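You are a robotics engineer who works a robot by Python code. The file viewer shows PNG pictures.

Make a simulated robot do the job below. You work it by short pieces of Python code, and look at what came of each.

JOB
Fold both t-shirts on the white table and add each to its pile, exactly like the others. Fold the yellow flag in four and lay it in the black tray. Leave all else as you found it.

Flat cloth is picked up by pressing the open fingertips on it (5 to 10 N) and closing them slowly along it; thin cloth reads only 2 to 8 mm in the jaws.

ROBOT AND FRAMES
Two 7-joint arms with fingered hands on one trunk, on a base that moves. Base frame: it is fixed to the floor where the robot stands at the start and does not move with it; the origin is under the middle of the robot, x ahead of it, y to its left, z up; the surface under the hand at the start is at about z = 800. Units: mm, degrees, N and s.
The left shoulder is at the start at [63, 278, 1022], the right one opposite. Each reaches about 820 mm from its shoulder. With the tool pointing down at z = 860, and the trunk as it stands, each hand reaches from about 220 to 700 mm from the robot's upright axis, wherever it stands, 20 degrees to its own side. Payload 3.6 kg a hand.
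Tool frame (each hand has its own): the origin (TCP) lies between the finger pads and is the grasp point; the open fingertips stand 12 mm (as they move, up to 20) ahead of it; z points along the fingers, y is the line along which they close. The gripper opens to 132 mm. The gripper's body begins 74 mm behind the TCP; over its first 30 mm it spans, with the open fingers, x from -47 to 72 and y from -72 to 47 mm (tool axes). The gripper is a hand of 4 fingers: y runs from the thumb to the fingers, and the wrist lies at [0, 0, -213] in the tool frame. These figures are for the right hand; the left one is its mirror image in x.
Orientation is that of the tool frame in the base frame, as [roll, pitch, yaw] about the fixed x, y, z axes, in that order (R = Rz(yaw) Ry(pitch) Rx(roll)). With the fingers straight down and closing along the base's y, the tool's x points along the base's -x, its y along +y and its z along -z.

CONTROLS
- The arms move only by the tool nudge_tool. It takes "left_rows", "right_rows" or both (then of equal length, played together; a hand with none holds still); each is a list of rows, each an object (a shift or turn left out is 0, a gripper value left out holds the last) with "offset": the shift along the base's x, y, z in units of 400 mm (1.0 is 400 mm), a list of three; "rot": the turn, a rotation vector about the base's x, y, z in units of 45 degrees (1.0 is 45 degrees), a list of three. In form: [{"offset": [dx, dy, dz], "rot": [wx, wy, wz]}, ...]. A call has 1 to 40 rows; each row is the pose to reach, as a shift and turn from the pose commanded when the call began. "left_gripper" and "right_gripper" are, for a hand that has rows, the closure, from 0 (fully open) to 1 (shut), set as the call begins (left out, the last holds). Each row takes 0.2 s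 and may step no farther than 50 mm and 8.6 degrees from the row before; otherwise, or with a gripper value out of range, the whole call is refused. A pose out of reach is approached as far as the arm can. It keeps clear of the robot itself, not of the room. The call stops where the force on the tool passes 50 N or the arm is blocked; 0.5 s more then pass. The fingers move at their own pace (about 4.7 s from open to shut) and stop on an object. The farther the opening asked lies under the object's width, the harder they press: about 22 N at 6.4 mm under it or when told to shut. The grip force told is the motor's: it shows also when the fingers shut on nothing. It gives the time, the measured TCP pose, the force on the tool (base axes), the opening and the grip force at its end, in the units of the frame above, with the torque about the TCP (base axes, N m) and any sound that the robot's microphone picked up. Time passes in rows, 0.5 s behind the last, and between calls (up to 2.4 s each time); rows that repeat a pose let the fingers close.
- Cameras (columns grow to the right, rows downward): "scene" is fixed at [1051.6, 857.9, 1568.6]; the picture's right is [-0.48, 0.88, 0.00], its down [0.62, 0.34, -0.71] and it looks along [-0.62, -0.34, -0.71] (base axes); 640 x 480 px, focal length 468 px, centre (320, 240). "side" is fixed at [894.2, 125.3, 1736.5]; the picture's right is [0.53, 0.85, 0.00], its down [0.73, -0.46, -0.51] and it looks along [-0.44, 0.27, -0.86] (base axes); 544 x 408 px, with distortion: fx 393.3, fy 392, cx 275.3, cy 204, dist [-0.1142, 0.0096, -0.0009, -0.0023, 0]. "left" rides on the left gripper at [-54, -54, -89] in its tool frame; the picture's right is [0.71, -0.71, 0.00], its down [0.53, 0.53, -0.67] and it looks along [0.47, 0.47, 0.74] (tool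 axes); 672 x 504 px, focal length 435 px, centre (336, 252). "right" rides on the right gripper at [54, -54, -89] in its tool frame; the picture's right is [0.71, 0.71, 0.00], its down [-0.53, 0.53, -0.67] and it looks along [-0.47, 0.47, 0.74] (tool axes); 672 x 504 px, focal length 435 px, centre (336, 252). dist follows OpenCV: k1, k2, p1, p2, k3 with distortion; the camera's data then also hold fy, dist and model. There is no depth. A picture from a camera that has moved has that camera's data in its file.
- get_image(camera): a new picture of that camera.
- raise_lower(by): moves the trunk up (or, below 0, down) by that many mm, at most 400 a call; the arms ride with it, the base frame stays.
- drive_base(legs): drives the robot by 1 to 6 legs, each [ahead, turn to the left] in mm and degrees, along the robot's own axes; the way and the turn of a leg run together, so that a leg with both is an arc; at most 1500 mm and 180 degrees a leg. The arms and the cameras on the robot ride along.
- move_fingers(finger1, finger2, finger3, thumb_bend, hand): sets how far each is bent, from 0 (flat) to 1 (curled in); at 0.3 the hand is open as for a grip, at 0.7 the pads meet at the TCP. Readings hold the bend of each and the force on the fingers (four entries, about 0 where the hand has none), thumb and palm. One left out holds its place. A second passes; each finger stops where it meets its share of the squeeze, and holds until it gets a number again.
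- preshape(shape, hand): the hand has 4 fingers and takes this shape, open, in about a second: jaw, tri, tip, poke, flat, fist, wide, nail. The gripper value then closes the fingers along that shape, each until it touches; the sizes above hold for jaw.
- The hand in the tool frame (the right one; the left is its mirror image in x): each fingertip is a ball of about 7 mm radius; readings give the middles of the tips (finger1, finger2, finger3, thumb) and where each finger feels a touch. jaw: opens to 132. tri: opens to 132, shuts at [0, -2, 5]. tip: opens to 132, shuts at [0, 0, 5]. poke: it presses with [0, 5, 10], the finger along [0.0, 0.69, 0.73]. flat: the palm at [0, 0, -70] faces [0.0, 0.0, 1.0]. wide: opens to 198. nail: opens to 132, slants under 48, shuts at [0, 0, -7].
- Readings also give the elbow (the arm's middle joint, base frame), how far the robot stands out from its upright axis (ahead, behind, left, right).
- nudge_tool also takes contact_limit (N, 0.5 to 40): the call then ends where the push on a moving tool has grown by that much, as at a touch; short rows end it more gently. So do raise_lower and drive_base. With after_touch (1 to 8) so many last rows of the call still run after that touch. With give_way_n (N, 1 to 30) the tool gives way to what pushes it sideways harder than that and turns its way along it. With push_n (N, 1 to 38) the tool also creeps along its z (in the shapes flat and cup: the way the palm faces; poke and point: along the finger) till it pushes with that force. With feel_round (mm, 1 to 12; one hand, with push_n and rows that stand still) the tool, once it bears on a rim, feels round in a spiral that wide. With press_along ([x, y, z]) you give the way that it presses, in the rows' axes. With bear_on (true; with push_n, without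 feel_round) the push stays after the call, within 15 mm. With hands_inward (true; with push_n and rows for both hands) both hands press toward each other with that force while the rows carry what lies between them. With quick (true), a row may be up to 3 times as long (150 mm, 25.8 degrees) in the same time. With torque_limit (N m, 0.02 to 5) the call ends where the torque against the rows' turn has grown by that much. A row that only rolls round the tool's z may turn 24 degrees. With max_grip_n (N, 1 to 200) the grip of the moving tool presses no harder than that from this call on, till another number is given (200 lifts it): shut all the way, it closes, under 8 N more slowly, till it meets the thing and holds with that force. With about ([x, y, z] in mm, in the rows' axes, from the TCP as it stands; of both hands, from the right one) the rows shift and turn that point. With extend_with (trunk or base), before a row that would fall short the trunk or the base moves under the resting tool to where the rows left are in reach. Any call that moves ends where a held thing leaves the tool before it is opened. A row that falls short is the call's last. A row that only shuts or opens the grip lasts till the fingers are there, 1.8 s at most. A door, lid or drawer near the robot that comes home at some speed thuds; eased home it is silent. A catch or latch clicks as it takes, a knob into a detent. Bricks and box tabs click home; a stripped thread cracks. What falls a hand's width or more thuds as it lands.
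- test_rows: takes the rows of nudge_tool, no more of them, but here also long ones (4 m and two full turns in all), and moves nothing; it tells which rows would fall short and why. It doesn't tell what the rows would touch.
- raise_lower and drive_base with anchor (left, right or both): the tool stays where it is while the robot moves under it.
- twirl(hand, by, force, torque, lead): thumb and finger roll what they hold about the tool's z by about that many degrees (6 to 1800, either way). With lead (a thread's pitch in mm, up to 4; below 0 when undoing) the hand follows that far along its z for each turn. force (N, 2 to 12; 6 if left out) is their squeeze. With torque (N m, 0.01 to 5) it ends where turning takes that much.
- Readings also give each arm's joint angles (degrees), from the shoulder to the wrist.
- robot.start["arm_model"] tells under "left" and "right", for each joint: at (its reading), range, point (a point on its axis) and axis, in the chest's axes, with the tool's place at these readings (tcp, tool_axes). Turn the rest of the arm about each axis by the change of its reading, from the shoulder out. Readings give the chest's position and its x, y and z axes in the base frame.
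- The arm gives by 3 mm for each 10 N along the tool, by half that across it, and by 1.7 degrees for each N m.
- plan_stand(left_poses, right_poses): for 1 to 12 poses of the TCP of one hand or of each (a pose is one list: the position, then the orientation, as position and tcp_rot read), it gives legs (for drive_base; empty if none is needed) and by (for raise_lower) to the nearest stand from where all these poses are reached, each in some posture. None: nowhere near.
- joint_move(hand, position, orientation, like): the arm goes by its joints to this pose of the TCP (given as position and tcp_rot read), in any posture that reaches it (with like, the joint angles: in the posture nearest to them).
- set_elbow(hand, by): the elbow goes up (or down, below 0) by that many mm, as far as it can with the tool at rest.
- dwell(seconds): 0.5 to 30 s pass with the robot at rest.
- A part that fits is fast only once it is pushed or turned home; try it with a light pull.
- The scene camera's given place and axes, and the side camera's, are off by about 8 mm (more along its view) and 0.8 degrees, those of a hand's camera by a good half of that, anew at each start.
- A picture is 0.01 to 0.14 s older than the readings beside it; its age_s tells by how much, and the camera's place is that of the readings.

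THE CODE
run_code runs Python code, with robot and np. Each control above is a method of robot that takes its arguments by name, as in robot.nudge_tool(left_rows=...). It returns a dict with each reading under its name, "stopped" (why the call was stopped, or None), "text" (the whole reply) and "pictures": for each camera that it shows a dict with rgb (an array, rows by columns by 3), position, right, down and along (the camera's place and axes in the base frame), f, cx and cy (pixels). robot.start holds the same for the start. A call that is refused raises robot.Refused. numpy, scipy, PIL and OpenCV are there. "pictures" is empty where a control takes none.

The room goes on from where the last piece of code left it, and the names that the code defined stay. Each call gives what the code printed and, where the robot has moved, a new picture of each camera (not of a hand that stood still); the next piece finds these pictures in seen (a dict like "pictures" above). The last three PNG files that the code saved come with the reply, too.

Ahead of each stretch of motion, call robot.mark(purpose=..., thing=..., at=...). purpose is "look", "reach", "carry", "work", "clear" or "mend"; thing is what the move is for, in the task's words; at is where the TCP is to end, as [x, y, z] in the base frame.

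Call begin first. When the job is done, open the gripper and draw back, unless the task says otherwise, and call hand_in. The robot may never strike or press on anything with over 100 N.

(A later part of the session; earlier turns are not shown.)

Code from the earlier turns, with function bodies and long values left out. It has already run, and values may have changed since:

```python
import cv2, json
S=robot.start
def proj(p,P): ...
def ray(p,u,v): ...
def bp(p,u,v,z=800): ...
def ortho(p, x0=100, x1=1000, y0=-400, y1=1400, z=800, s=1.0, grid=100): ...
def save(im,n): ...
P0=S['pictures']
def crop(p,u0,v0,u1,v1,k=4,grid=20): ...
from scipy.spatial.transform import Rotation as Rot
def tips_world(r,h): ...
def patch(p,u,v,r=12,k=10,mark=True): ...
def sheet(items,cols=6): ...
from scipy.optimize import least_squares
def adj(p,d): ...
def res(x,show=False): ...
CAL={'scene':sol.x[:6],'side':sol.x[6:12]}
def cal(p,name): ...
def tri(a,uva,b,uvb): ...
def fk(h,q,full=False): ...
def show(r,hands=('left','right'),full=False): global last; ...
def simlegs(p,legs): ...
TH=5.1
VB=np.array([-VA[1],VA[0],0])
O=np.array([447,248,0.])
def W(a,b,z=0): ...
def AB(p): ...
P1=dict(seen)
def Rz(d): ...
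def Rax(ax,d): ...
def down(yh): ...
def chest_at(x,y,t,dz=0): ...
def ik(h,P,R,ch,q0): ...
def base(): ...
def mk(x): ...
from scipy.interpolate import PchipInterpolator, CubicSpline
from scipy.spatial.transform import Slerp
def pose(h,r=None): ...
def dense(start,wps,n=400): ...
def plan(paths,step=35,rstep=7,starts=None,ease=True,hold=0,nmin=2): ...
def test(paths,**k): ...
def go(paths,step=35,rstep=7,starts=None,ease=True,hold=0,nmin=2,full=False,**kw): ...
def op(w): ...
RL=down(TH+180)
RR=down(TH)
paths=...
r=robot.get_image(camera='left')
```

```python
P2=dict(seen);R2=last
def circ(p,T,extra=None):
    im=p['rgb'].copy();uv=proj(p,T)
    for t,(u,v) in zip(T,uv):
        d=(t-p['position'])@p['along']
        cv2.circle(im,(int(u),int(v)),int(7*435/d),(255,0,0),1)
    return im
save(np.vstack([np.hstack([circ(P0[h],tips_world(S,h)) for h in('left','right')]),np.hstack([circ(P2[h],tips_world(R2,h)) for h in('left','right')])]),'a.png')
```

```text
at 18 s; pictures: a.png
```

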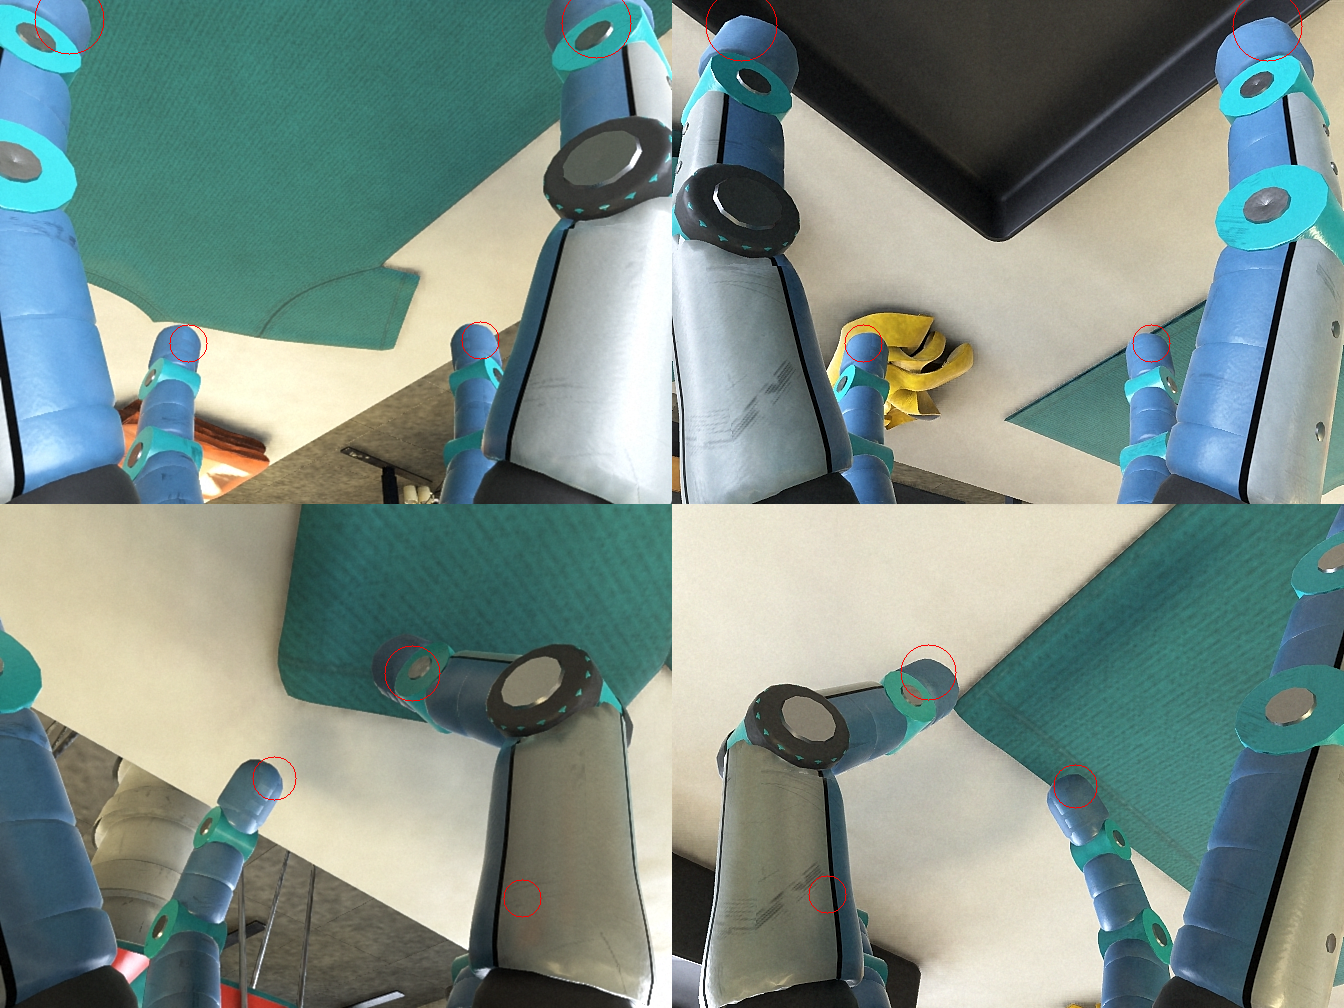

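```python
def adjc(p,d):
    B=np.stack([p['right'],p['down'],p['along']],1)
    return adj(p,np.r_[B@d[:3],B@d[3:6]])
HO={'left':[(P0,S,1,(177,347)),(P0,S,2,(474,346)),(P2,R2,1,(257,281)),(P2,R2,3,(403,163))],
    'right':[(P0,S,2,(194,354)),(P0,S,1,(476,355)),(P0,S,3,(78,56)),(P0,S,0,(589,56)),(P2,R2,1,(402,294)),(P2,R2,3,(255,186))]}
HC={}
for h in HO:
    f=lambda d:np.r_[np.concatenate([(proj(adjc(P[h],d),tips_world(Rr,h)[i])-uv)/3 for P,Rr,i,uv in HO[h]]),d[:3]/3,d[3:]/.3]
    s=least_squares(f,np.zeros(6));HC[h]=s.x;print(h,s.x.round(2),(f(s.x)*3).round(0)[:-6])
def cal(p,name): return adj(p,CAL[name]) if name in CAL else adjc(p,HC[name])
def cam(n): return cal(seen[n],n)
for z in (802,806,810):
    print(z,'J',AB(bp(cam('left'),288,191,z)),'B',AB(bp(cam('right'),282,206,z)))
print(tri(cam('right'),(282,206),cal(P1['side'],'side'),(189.5,194)))
print(tri(cam('left'),(288,191),cal(P1['scene'],'scene'),(396,193)))
```

```text
left [ 3.31 -0.27  4.35  0.06  0.05  0.04] [-2.  1.  1. -2.  4. -5. -1.  4.]
right [ 0.12 -4.28 -2.49  0.03 -0.01 -0.03] [-0. -0.  1. -1. -1. -2. -2. -1. -0.  2.  3.  2.]
802 J [-287.7  370.8] B [-177.    -6.6]
806 J [-285.4  372.3] B [-178.6   -4.1]
810 J [-283.1  373.9] B [-180.2   -1.6]
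(array([268.7, 230.5, 808.5]), np.float64(2.0))
(array([126. , 590.5, 799.3]), np.float64(0.3))
at 18 s; pictures: none, as the robot has not moved
```

```python
robot.mark(purpose='reach',thing='green t-shirt',at=W(-269,372,816).round().tolist())
r=go({'left':[(W(-269,372,824),RL)],'right':[(W(-170,17,824),RR)]},step=14)
still=lambda n:[{'offset':[0,0,0]}]*n
r=show(robot.nudge_tool(left_rows=still(5),right_rows=still(5),push_n=6),full=True);print(r['text'][-600:])
```

```text
t 19.5 stopped None base [-224.8, 462.8, 4.9] chest [-203.3, 464.0, 1009.5]
  left [145.9, 594.3, 824.5] [179.9, 0.0, -85.1] F [-4.5, -1.8, 2.2] w 41.7 gf 0.1
  right [275.8, 250.0, 824.8] [-180.0, -0.4, 95.2] F [-0.8, 0.6, -0.2] w 42.3 gf 0.1
  >> ["left joints allow a turn about the tool's z of: [260.0, -80.0]", "right joints allow a turn about the tool's z of: [110.0, -230.0]"]
t 21.0 stopped None base [-224.8, 462.8, 4.9] chest [-203.6, 464.1, 1009.5]
  left [145.5, 594.5, 820.1] [179.9, 0.0, -84.6] F [-4.6, -1.8, 2.2] w 41.7 gf 0.0
    tips [[-93.0, 0.4, -7.4], [-0.2, 26.2, 5.3], [94.5, -0.3, -7.0], [0.2, -26.9, 4.8]] bend [0.07, 0.57, 0.07, 0.57] ff [0.0, 0.0, 0.1, 0.0, 0.1, 0.1] 
    q [92.2, 45.1, -74.6, 116.9, -86.6, 86.6, 91.0] elbow [93.9, 879.2, 1049.9]
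  right [277.0, 250.2, 815.3] [179.5, -0.4, 95.2] F [-0.3, 0.3, 5.4] w 43.2 gf 0.0
    tips [[91.8, 0.7, -6.3], [-0.3, 27.6, 3.6], [-91.7, 0.0, -5.2], [0.3, -28.2, 4.6]] bend [0.09, 0.58, 0.09, 0.57] ff [0.1, 0.0, 0.0, 0.0, 0.0, 0.0] 
    q [83.3, 64.3, -71.2, 103.8, 93.0, -86.2, 57.1] elbow [115.1, 7.1, 1044.0]
 0.0, 0.0, 0.0]
right_fingertips: [[91.8, 0.7, -6.3], [-0.3, 27.6, 3.6], [-91.7, 0.0, -5.2], [0.3, -28.2, 4.6]]
right_joint angles: [83.3, 64.3, -71.2, 103.8, 93.0, -86.2, 57.1]
right_elbow: [115.1, 7.1, 1044.0]
left joints allow a turn about the tool's z of: [260.0, -80.0]
right joints allow a turn about the tool's z of: [110.0, -230.0]
trunk travel left (down, up): [-287.0, 389.0]
robot x, y, heading: [-224.8, 462.8, 4.9]
stands out: [540.0, 260.0, 440.0, 550.0]
chest position: [-203.6, 464.1, 1009.5]
chest axes: [[0.9904, 0.0884, -0.106], [-0.0889, 0.996, -0.0001], [0.1056, 0.0096, 0.9944]]
at 21 s; pictures: scene, right, left, side
```

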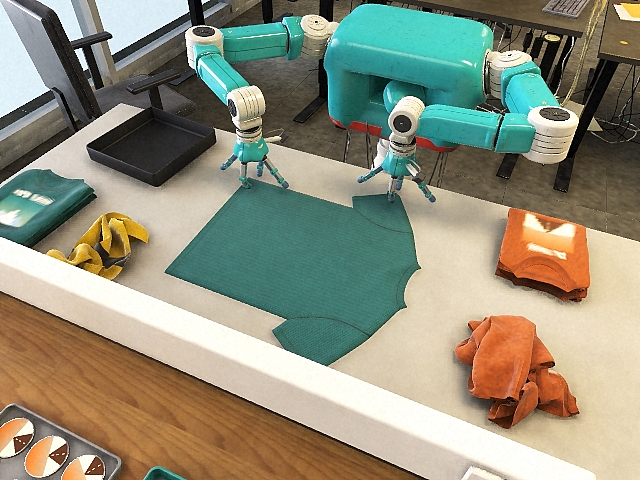

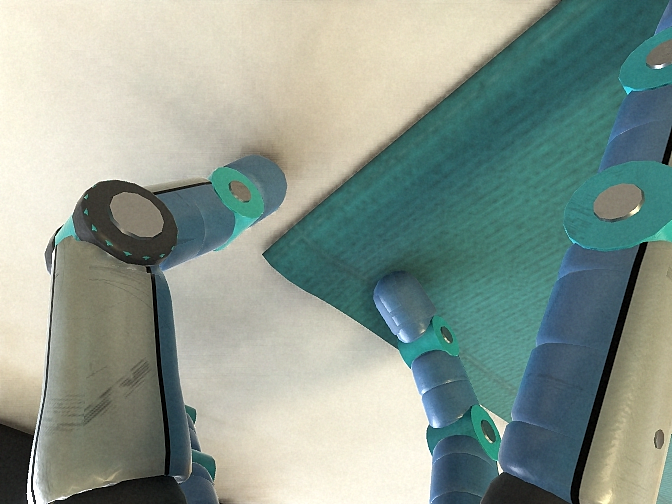

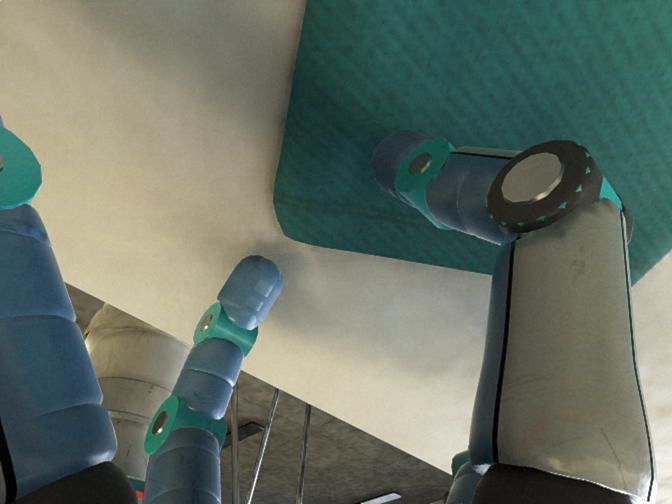

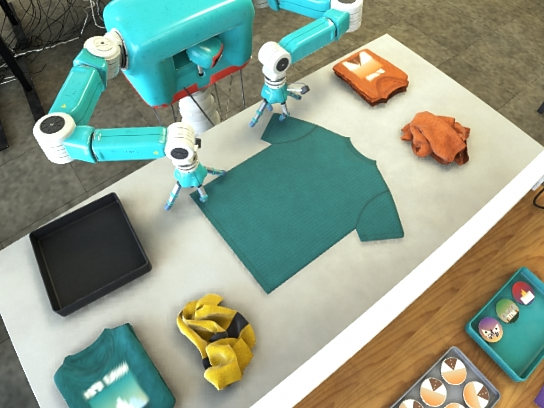

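```python
r=show(robot.nudge_tool(left_rows=still(7),push_n=9),full=True)
```

```text
t 22.9 stopped None base [-224.8, 462.8, 4.9] chest [-204.4, 464.2, 1009.6]
  left [146.0, 594.4, 815.1] [-179.7, 0.0, -84.5] F [-4.6, 0.2, 10.1] w 41.1 gf 0.0
    tips [[-93.0, 0.4, -7.4], [-0.2, 26.2, 5.3], [94.5, -0.3, -7.0], [0.2, -26.9, 4.8]] bend [0.07, 0.58, 0.07, 0.57] ff [0.0, 1.2, 0.1, 0.0, 0.1, 0.1] 
    q [91.8, 45.0, -75.0, 117.0, -87.7, 86.2, 91.3] elbow [95.0, 879.1, 1047.0]
  right [276.2, 250.1, 815.8] [179.4, -0.4, 95.2] F [-1.3, 0.5, 5.6] w 42.6 gf 0.1
    tips [[91.8, 0.7, -6.3], [-0.5, 27.7, 4.6], [-91.7, 0.0, -5.2], [0.3, -28.2, 4.6]] bend [0.09, 0.58, 0.09, 0.57] ff [0.1, 0.0, 0.0, 0.0, 0.0, 0.0] 
    q [83.3, 64.3, -71.2, 103.9, 93.0, -86.2, 57.1] elbow [114.0, 7.1, 1044.1]
at 23 s; pictures: scene, left, side
```

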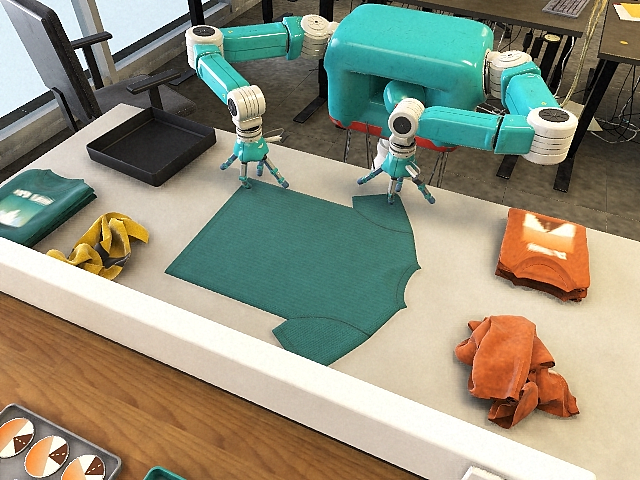

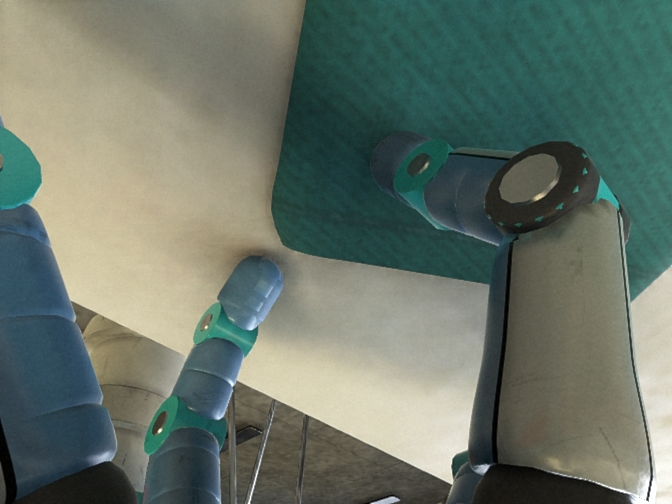

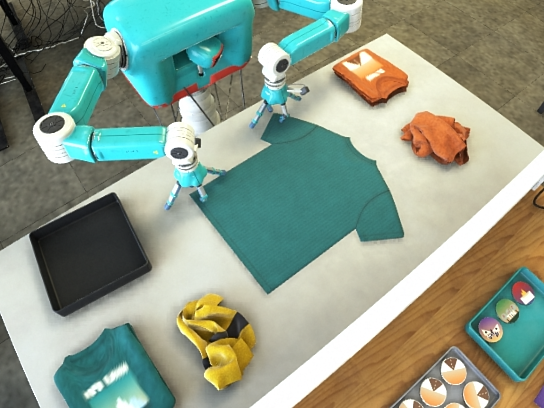

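```python
robot.mark(purpose='work',thing='green t-shirt',at=W(-269,372,815).round().tolist())
r=show(robot.nudge_tool(left_rows=still(8),right_rows=still(8),left_gripper=1,right_gripper=1),full=True)
```

```text
t 27.0 stopped None base [-224.8, 462.8, 4.9] chest [-204.7, 464.0, 1009.6]
  left [145.1, 594.0, 816.9] [179.9, -0.2, -84.6] F [-6.0, -1.9, 12.9] w 0.0 gf 22.1
    tips [[-76.4, 0.3, 4.3], [-0.1, 6.0, 6.9], [78.2, 0.2, 3.2], [-0.5, -5.7, 4.1]] bend [0.26, 0.69, 0.24, 0.69] ff [0.1, 10.3, 0.1, 0.0, 0.0, 0.1] 
    q [91.8, 45.0, -74.8, 116.9, -87.2, 86.3, 91.0] elbow [93.7, 879.0, 1048.1]
  right [275.6, 250.1, 815.6] [179.8, -0.4, 95.2] F [-1.9, 0.7, 5.0] w 0.0 gf 21.8
    tips [[76.0, -0.6, 4.6], [-0.5, 8.5, 3.7], [-75.5, 0.6, 3.6], [0.8, -2.6, 6.0]] bend [0.26, 0.69, 0.27, 0.7] ff [0.0, 0.0, 0.1, 0.1, 3.1, 0.0] 
    q [83.3, 64.2, -71.2, 103.7, 93.3, -86.4, 57.0] elbow [115.0, 7.9, 1044.0]
at 27 s; pictures: scene, right, left, side
```

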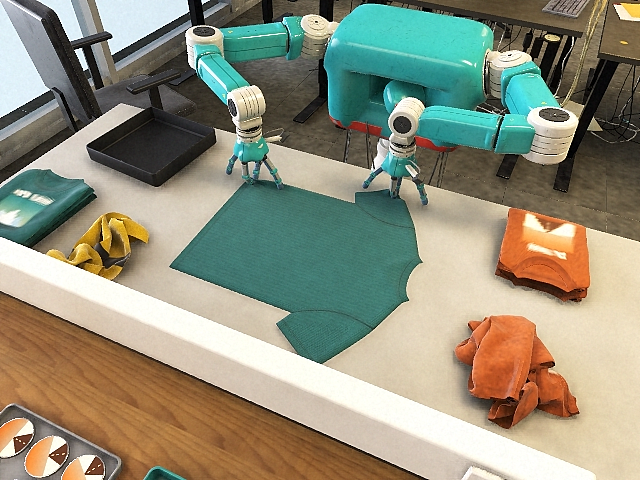

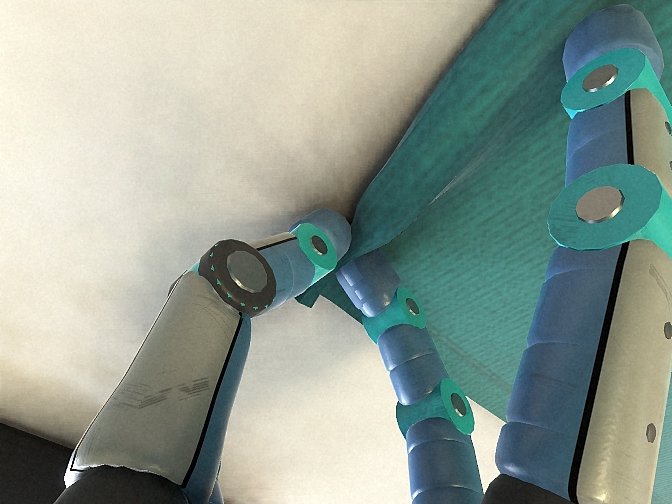

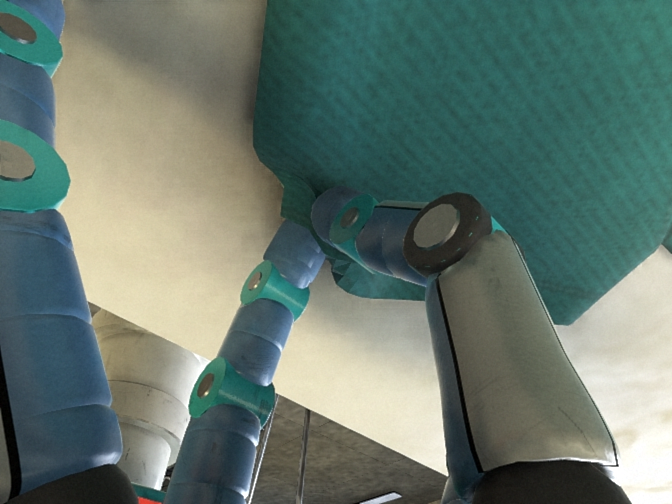

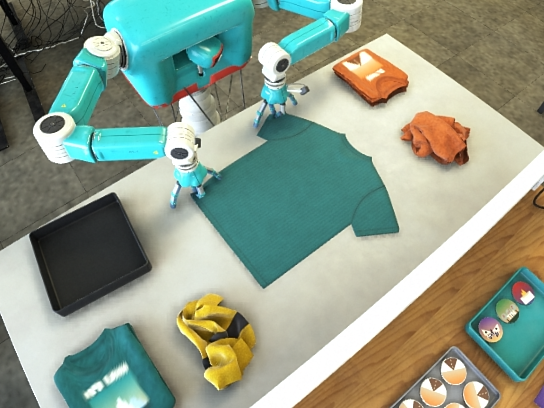

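```python
robot.mark(purpose='work',thing='green t-shirt',at=W(-365,372,845).round().tolist())
r=go({'left':[(W(-275,372,832),RL),(W(-365,372,845),RL)],'right':[(W(-176,17,830),RR),(W(-268,17,838),RR)]},step=18,full=True)
def top(x0=0,x1=900,y0=-100,y1=1000,z=805,s=1.0,grid=50,n='a.png',cams=('side','scene'),ax=None):
    ims=[orthoT(cam(c),x0,x1,y0,y1,z,s,grid) for c in cams]
    save(np.hstack(ims) if (ax=='h' or (ax is None and (y1-y0)<=(x1-x0)*1.3)) else np.vstack(ims),n)
def orthoT(p,a0,a1,b0,b1,z=805,s=1,grid=50):
    q=dict(p);Rm=Rz(-TH);q['position']=Rm@(np.array(p['position'])-O)
    for k in('right','down','along'): q[k]=Rm@np.array(p[k])
    return ortho(q,a0,a1,b0,b1,z,s,grid)
top(-420,280,-100,600,s=1.1)
```

```text
t 29.8 stopped None base [-224.9, 462.8, 4.9] chest [-203.4, 463.8, 1009.7]
  left [51.5, 586.6, 840.6] [-179.9, 0.4, -85.1] F [-4.4, -1.9, 2.5] w 0.0 gf 21.7
    tips [[-75.9, 0.0, 4.2], [-0.1, 6.0, 6.9], [75.6, 0.1, 3.5], [-0.5, -5.7, 4.1]] bend [0.27, 0.69, 0.27, 0.69] ff [0.1, 0.0, 0.0, 0.0, 0.0, 0.1] 
    q [95.2, 44.4, -71.5, 134.7, -83.3, 87.6, 109.9] elbow [96.0, 871.1, 1065.9]
  right [178.6, 241.0, 836.4] [-179.8, 0.3, 95.2] F [-1.0, 0.6, -0.4] w 0.0 gf 21.7
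    tips [[76.0, -0.6, 4.6], [-0.5, 8.5, 3.7], [-75.5, 0.6, 3.6], [0.8, -2.6, 6.0]] bend [0.27, 0.69, 0.27, 0.7] ff [0.1, 0.0, 0.0, 0.1, 0.0, 0.0] 
    q [82.6, 74.1, -67.7, 126.7, 96.6, -87.4, 70.7] elbow [80.0, -30.0, 1062.3]
  >> ["left joints allow a turn about the tool's z of: [280.0, -60.0]", "right joints allow a turn about the tool's z of: [100.0, -240.0]"]
at 30 s; pictures: scene, right, left, side, a.png
```

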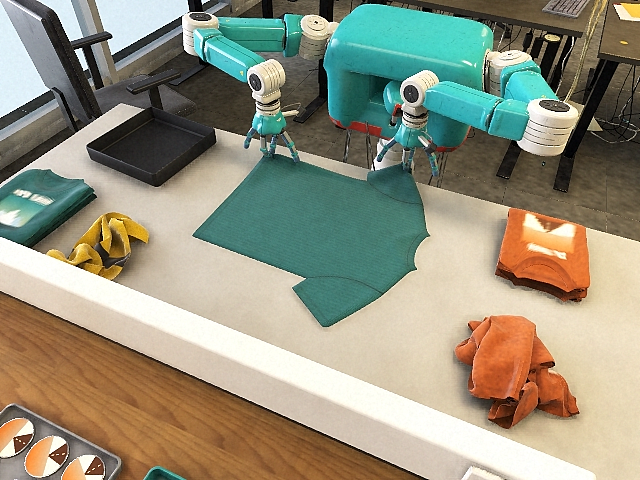

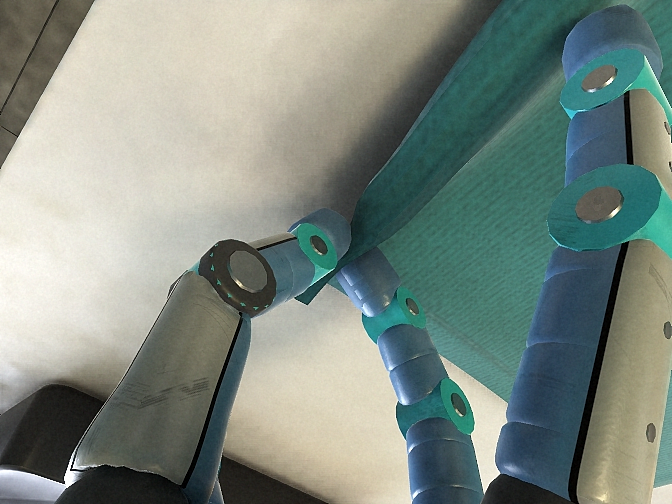

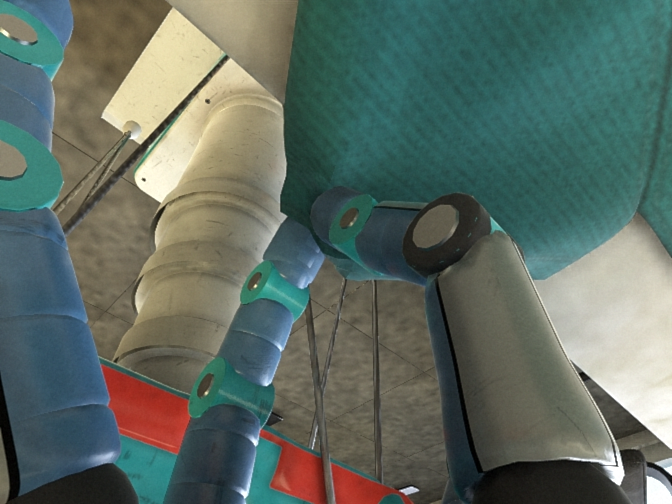

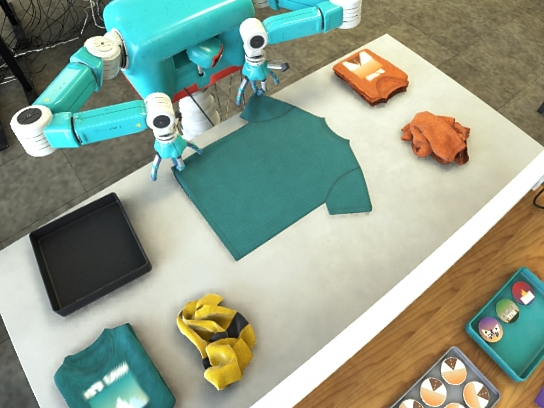

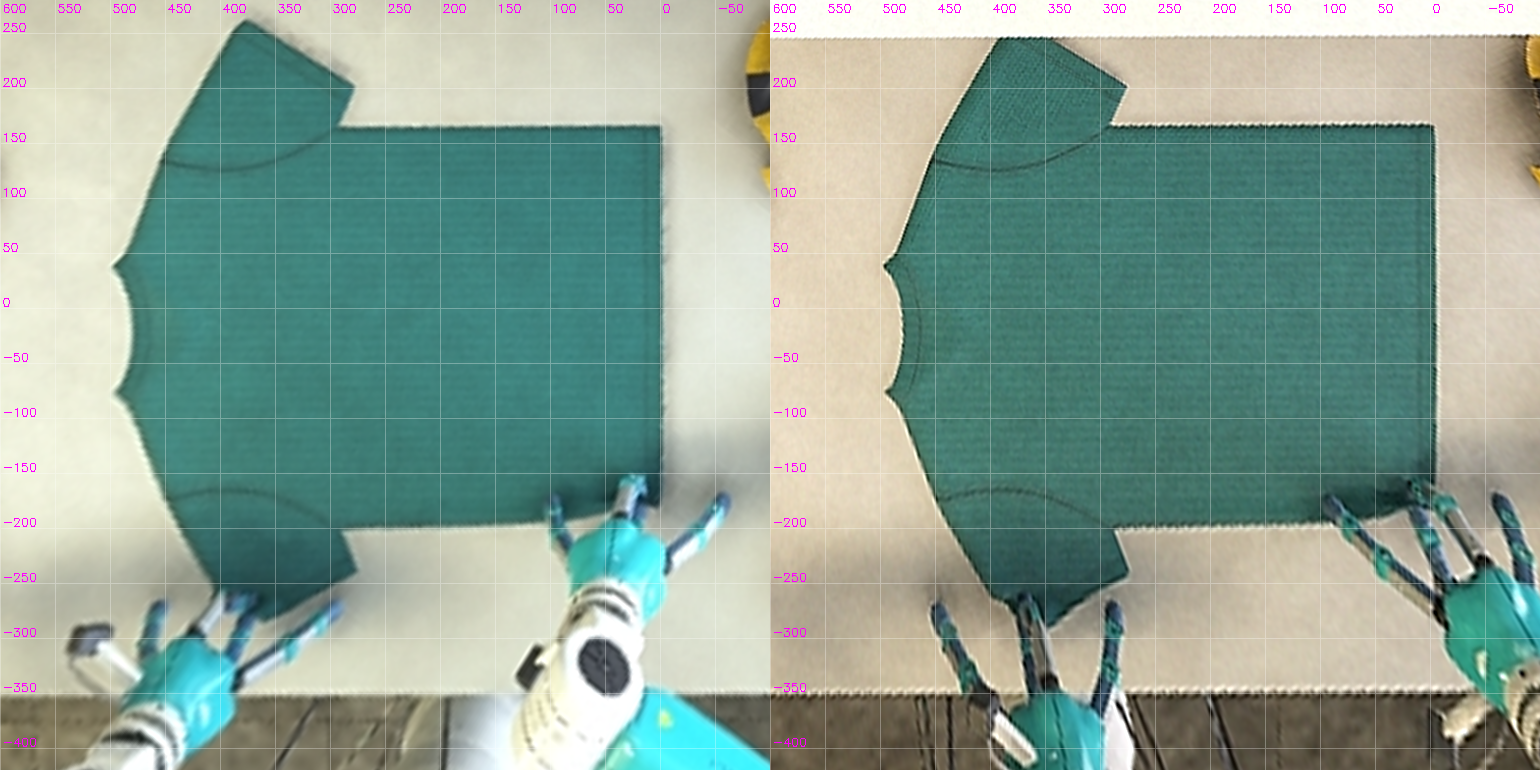

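```python
def cam(n): return cal(robot.get_image(camera=n)['pictures'][n],n)
top(-420,280,-100,600,s=1.1)
for h in('left','right'): print(h,AB(pose(h)[0]))
```

```text
left [-363.8  372.4]
right [-268.    16.9]
at 33 s; pictures: a.png
```

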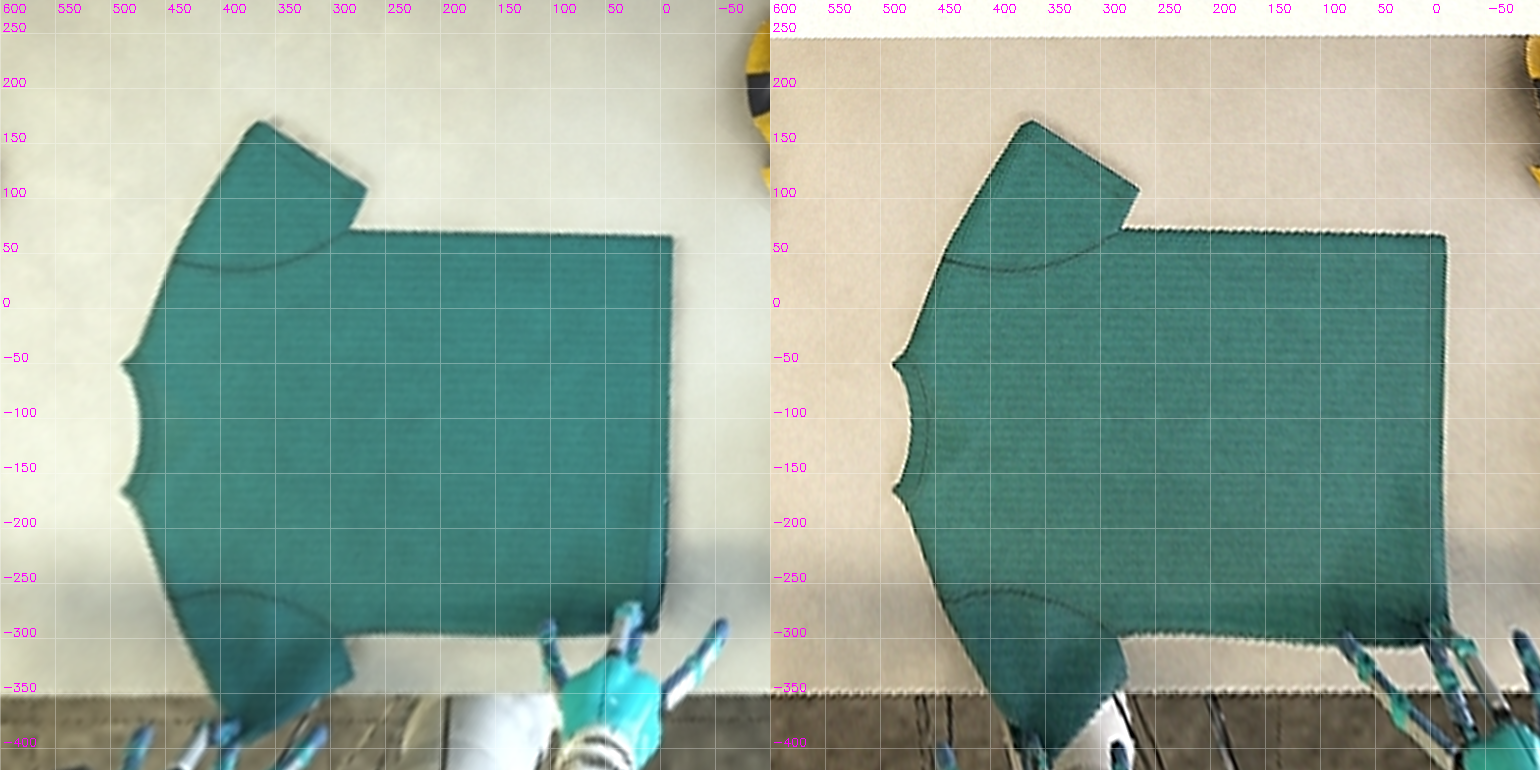

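```python
def arc(af,R,b,sgn,angs,k=.85,z0=818,zend=828):
    out=[]
    for t in angs:
        c,s_=np.cos(np.radians(t)),np.sin(np.radians(t))
        out.append(W(af-sgn*R*c,b,max(z0+k*R*s_,zend+ (k*R*s_*.5))))
    return out
angs=[30,55,80,105,130,155,180]
pl=arc(-210.5,153,371,1,angs,k=.82);pr=arc(-216.5,53,15,1,angs,k=.95,z0=822)
paths={'left':[(p,RL) for p in pl],'right':[(p,Rax(VB,18*t/180)@down(TH-22*t/180)) for p,t in zip(pr,angs)]}
print([np.r_[AB(p),p[2]].round() for p in pl],[np.r_[AB(p),p[2]].round() for p in pr])
t=robot.test_rows(**plan(paths,step=25));print(t['text'])
if t['text'].startswith('every'):
    robot.mark(purpose='work',thing='green t-shirt',at=pl[-1].round().tolist())
    r=go(paths,step=25,full=True)
    top(-380,220,-100,600,s=1.1)
```

```text
[array([-343.,  371.,  881.]), array([-298.,  371.,  921.]), array([-237.,  371.,  942.]), array([-171.,  371.,  939.]), array([-112.,  371.,  914.]), array([-72., 371., 871.]), array([-58., 371., 828.])] [array([-262.,   15.,  847.]), array([-247.,   15.,  863.]), array([-226.,   15.,  872.]), array([-203.,   15.,  871.]), array([-182.,   15.,  861.]), array([-168.,   15.,  843.]), array([-164.,   15.,  828.])]
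every row is in reach
left fingertips at the last pose, as now bent (base frame): [[350.0, 688.0, 823.0], [350.0, 612.0, 820.0], [363.0, 536.0, 824.0], [362.0, 613.0, 823.0]]
right fingertips at the last pose, as now bent (base frame): [[302.0, 321.0, 815.0], [289.0, 245.0, 821.0], [260.0, 176.0, 833.0], [278.0, 249.0, 823.0]]
t 39.1 stopped None base [-224.8, 462.8, 4.9] chest [-203.0, 463.8, 1009.4]
  left [356.4, 612.0, 827.1] [-179.8, -0.1, -84.6] F [-4.4, -1.6, 2.3] w 0.0 gf 22.3
    tips [[-75.9, 0.0, 4.2], [-0.1, 6.0, 6.9], [75.6, 0.1, 3.5], [-0.5, -5.7, 4.1]] bend [0.27, 0.69, 0.27, 0.69] ff [0.0, 0.1, 0.0, 0.1, 0.0, 0.0] 
    q [95.5, 27.6, -74.0, 56.2, -87.7, 90.1, 48.2] elbow [123.1, 785.9, 1039.1]
  right [282.2, 248.3, 827.8] [-163.2, 6.6, 74.0] F [-0.9, 0.8, 0.3] w 0.0 gf 22.0
    tips [[76.0, -0.6, 4.6], [-0.5, 8.5, 3.7], [-75.5, 0.6, 3.6], [-0.2, -3.9, 6.2]] bend [0.27, 0.69, 0.27, 0.7] ff [0.0, 0.0, 0.0, 0.1, 0.1, 0.0] 
    q [86.9, 55.5, -73.6, 82.8, 106.7, -100.3, 68.3] elbow [141.0, 50.0, 1042.1]
  >> ["left joints allow a turn about the tool's z of: [220.0, -120.0]", "right joints allow a turn about the tool's z of: [110.0, -240.0]"]
at 39 s; pictures: scene, right, left, side, a.png
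```

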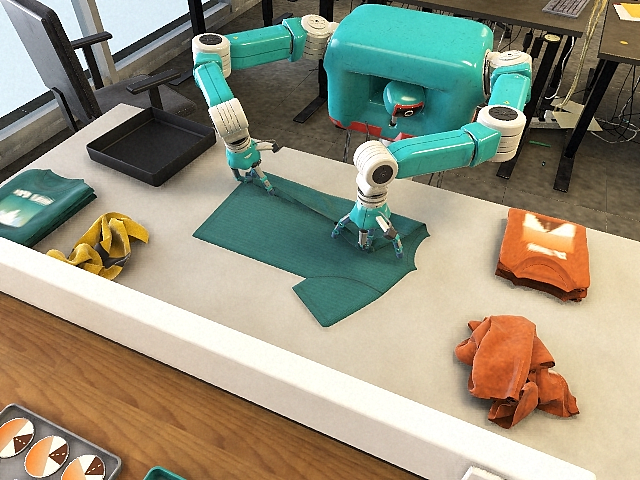

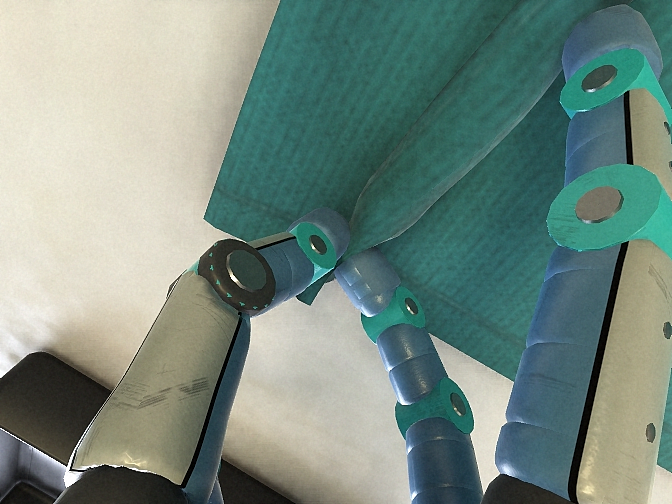

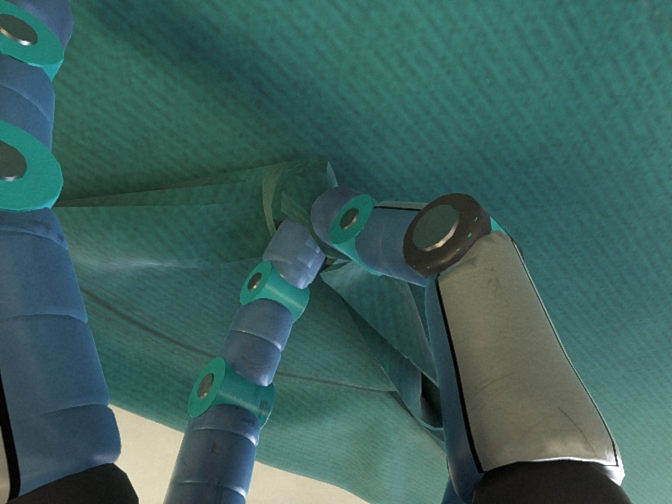

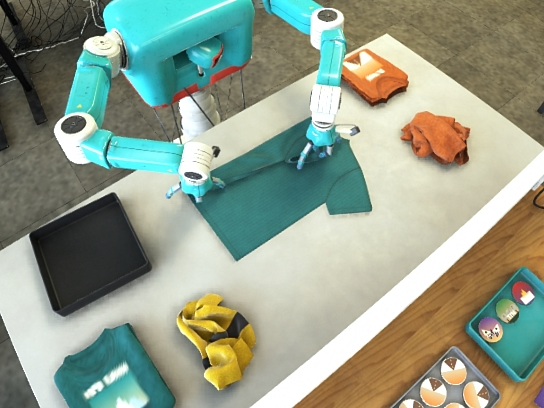

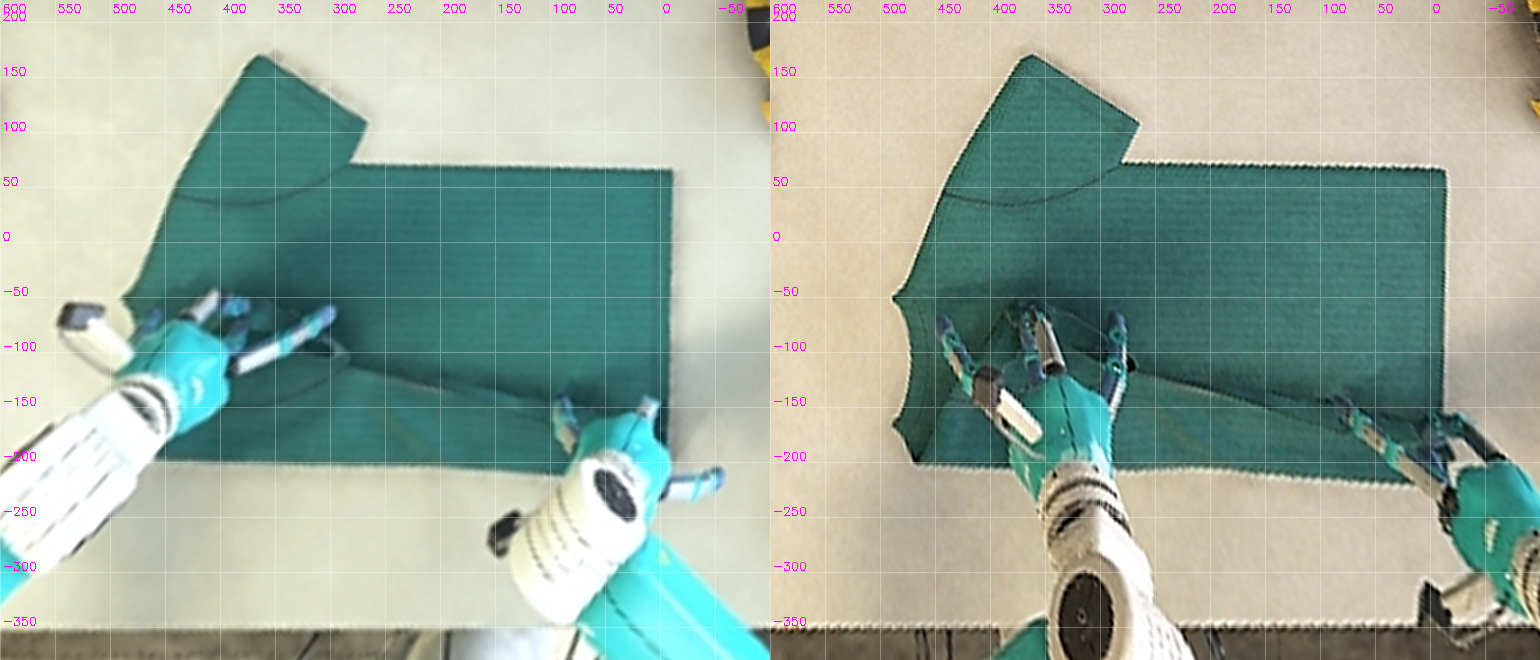

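```python
robot.mark(purpose='clear',thing='green t-shirt',at=W(-50,371,900).round().tolist())
RRt=pose('right')[1]
r=go({'left':[(W(-66,371,828),RL),(W(-62,371,832),RL)],'right':[(W(-160,15,829),RRt),(W(-152,15,832),RRt)]},step=4,ease=False,left_gripper=op(42),right_gripper=op(42))
r=go({'left':[(W(-52,371,860),RL),(W(-45,369,900),RL)],'right':[(W(-130,12,860),Rax(VB,10)@down(TH-15)),(W(-105,8,900),RR)]},step=22,full=True)
top(-380,220,-100,600,s=1.1)
```

```text
t 40.9 stopped None base [-224.8, 462.8, 4.9] chest [-203.1, 463.9, 1009.3]
  left [352.1, 612.0, 832.0] [-179.8, -0.1, -85.1] F [-4.7, -1.7, 1.9] w 42.0 gf 0.1
  right [294.2, 249.3, 832.0] [-163.2, 6.6, 74.1] F [-1.2, 0.6, -0.2] w 43.5 gf 0.2
  >> ["left joints allow a turn about the tool's z of: [220.0, -120.0]", "right joints allow a turn about the tool's z of: [110.0, -240.0]"]
t 42.5 stopped None base [-224.8, 462.8, 4.9] chest [-203.0, 463.9, 1009.3]
  left [369.9, 611.7, 900.2] [179.4, 0.0, -84.7] F [-4.7, -2.0, 2.1] w 42.0 gf 0.0
    tips [[-95.1, 0.4, -7.7], [0.0, 27.6, 5.0], [90.5, 0.6, -4.6], [-0.1, -28.3, 6.0]] bend [0.06, 0.57, 0.11, 0.57] ff [0.0, 0.1, 0.1, 0.0, 0.0, 0.0] 
    q [103.2, 24.1, -72.3, 43.3, -84.7, 97.6, 41.2] elbow [122.0, 755.0, 1076.9]
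  right [342.6, 246.9, 900.2] [179.8, 0.0, 94.8] F [-1.0, 0.5, -0.6] w 43.5 gf 0.0
    tips [[95.9, -1.0, -10.4], [0.0, 27.0, 5.0], [-96.3, -0.4, -9.8], [0.0, -28.2, 4.5]] bend [0.06, 0.58, 0.06, 0.57] ff [0.1, 0.1, 0.0, 0.1, 0.1, 0.0] 
    q [92.6, 58.2, -68.4, 82.5, 97.4, -97.0, 45.2] elbow [135.1, 46.8, 1075.0]
  >> ["left joints allow a turn about the tool's z of: [210.0, -130.0]", "right joints allow a turn about the tool's z of: [130.0, -210.0]"]
at 43 s; pictures: scene, right, left, side, a.png
```

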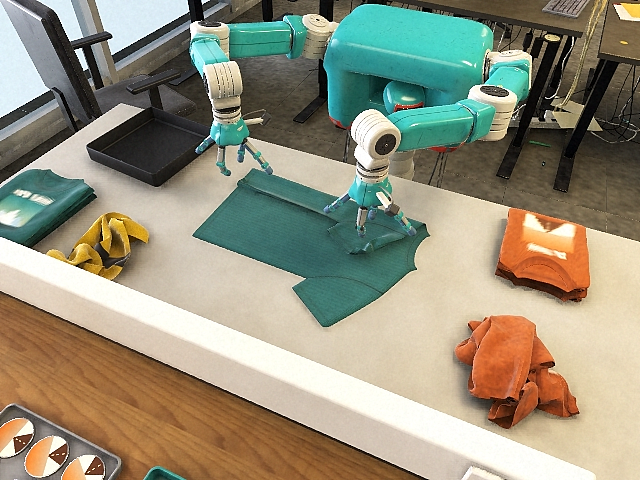

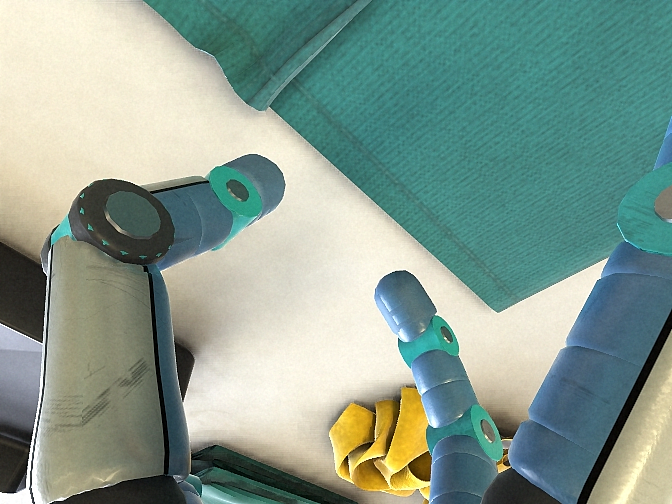

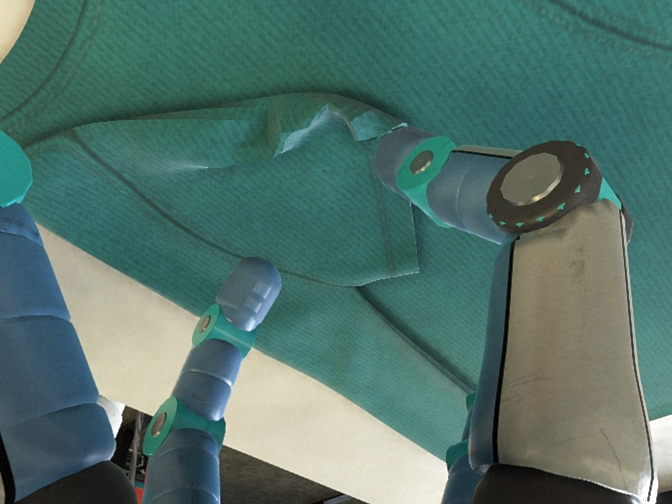

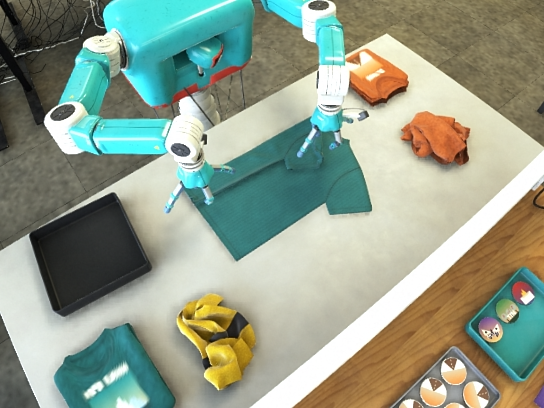

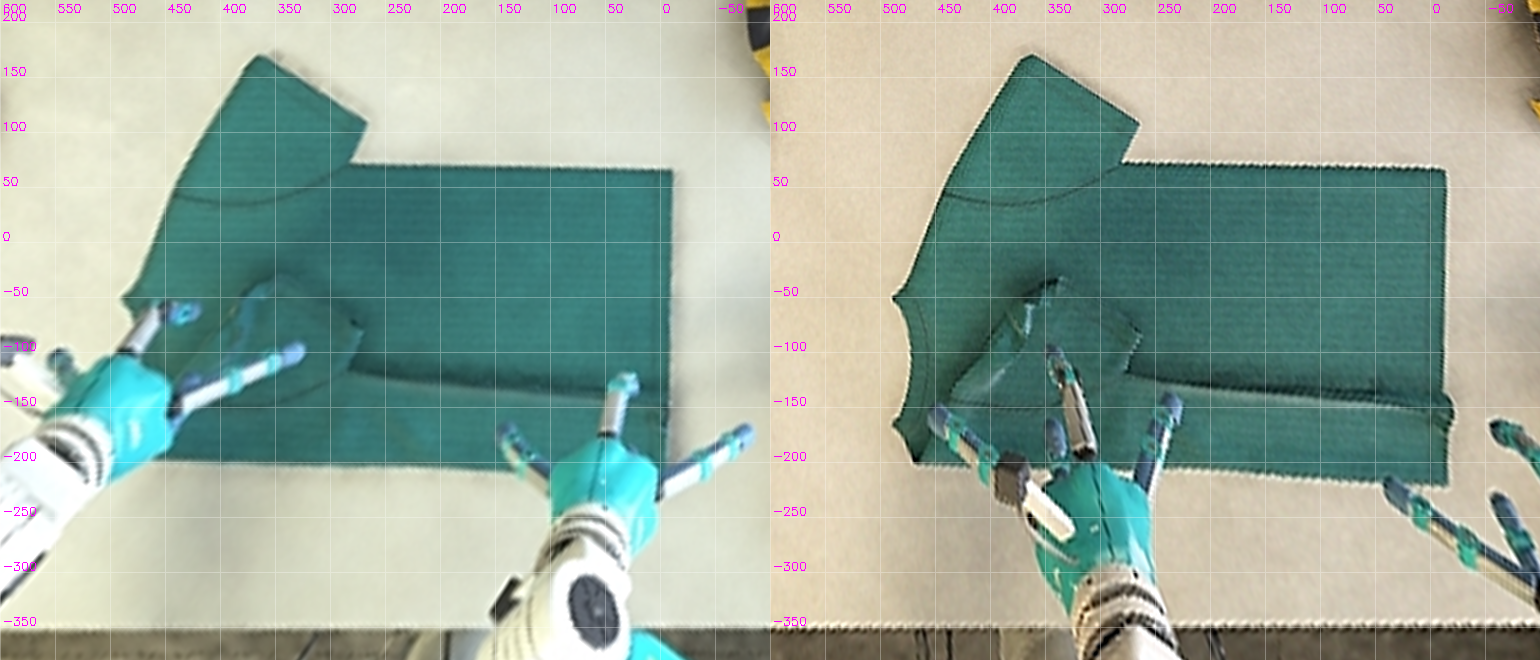

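```python
robot.mark(purpose='reach',thing='green t-shirt',at=W(156,362,826).round().tolist())
r=show(robot.drive_base(legs=[[160,-7]]));print(AB(base()))
paths={'left':[(W(156,362,835),RL)],'right':[(W(56,6,835),RR)]}
t=robot.test_rows(**plan(paths,step=25));print(t['text'])
if t['text'].startswith('every'):
    r=go(paths,step=25,full=True)
    def hv(n='b.png',z=806,r_=90,s=3.5):
        ims=[]
        for h in('left','right'):
            a,b=AB(pose(h)[0]);im=orthoT(cam(h),a-r_,a+r_,b-r_,b+r_,z,s,20)
            for t in tips_world(last,h):
                ta,tb=AB(t);cv2.circle(im,(int((b+r_-tb)*s),int((a+r_-ta)*s)),int(7*s),(255,0,0),1)
            ims.append(im[:int(2*r_*s)-1,:int(2*r_*s)-1])
        save(np.hstack(ims),n)
    hv()
```

```text
t 44.4 stopped None base [-66.5, 468.3, -1.7] chest [-43.5, 470.0, 1009.5]
  left [542.8, 548.8, 900.9] [179.4, 0.1, -91.5] F [-4.9, -1.3, 2.3] w 42.0 gf 0.0
  right [472.3, 189.6, 899.9] [179.9, 0.0, 87.9] F [-1.0, 0.4, -0.5] w 43.5 gf 0.0
[-491.9  265.1]
every row is in reach
left fingertips at the last pose, as now bent (base frame): [[562.0, 717.0, 843.0], [542.0, 620.0, 830.0], [578.0, 533.0, 839.0], [598.0, 625.0, 829.0]]
right fingertips at the last pose, as now bent (base frame): [[494.0, 354.0, 845.0], [529.0, 261.0, 830.0], [511.0, 163.0, 845.0], [474.0, 256.0, 830.0]]
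t 46.2 stopped None base [-66.6, 468.3, -1.7] chest [-43.2, 470.2, 1009.4]
  left [570.3, 623.1, 834.5] [-179.9, 0.1, -84.9] F [-5.0, -1.5, 2.5] w 42.0 gf 0.0
    tips [[-95.1, 0.4, -7.7], [0.0, 27.6, 5.0], [90.5, 0.6, -4.6], [-0.1, -28.3, 6.0]] bend [0.06, 0.57, 0.11, 0.57] ff [0.1, 0.0, 0.0, 0.0, 0.0, 0.1] 
    q [95.3, 30.5, -74.3, 45.3, -87.3, 91.1, 40.9] elbow [318.2, 767.9, 1041.9]
  right [502.8, 259.1, 834.4] [-179.7, -0.1, 95.2] F [-0.8, 0.4, -0.4] w 43.5 gf 0.0
    tips [[95.9, -1.0, -10.4], [0.0, 27.0, 5.0], [-96.3, -0.4, -9.8], [0.0, -28.2, 4.5]] bend [0.06, 0.58, 0.06, 0.57] ff [0.0, 0.0, 0.1, 0.1, 0.0, 0.1] 
    q [90.1, 44.2, -70.8, 72.7, 92.1, -91.9, 40.1] elbow [279.2, 75.2, 1038.9]
  >> ["left joints allow a turn about the tool's z of: [210.0, -130.0]", "right joints allow a turn about the tool's z of: [130.0, -210.0]"]
at 46 s; pictures: scene, right, left, side, b.png
```

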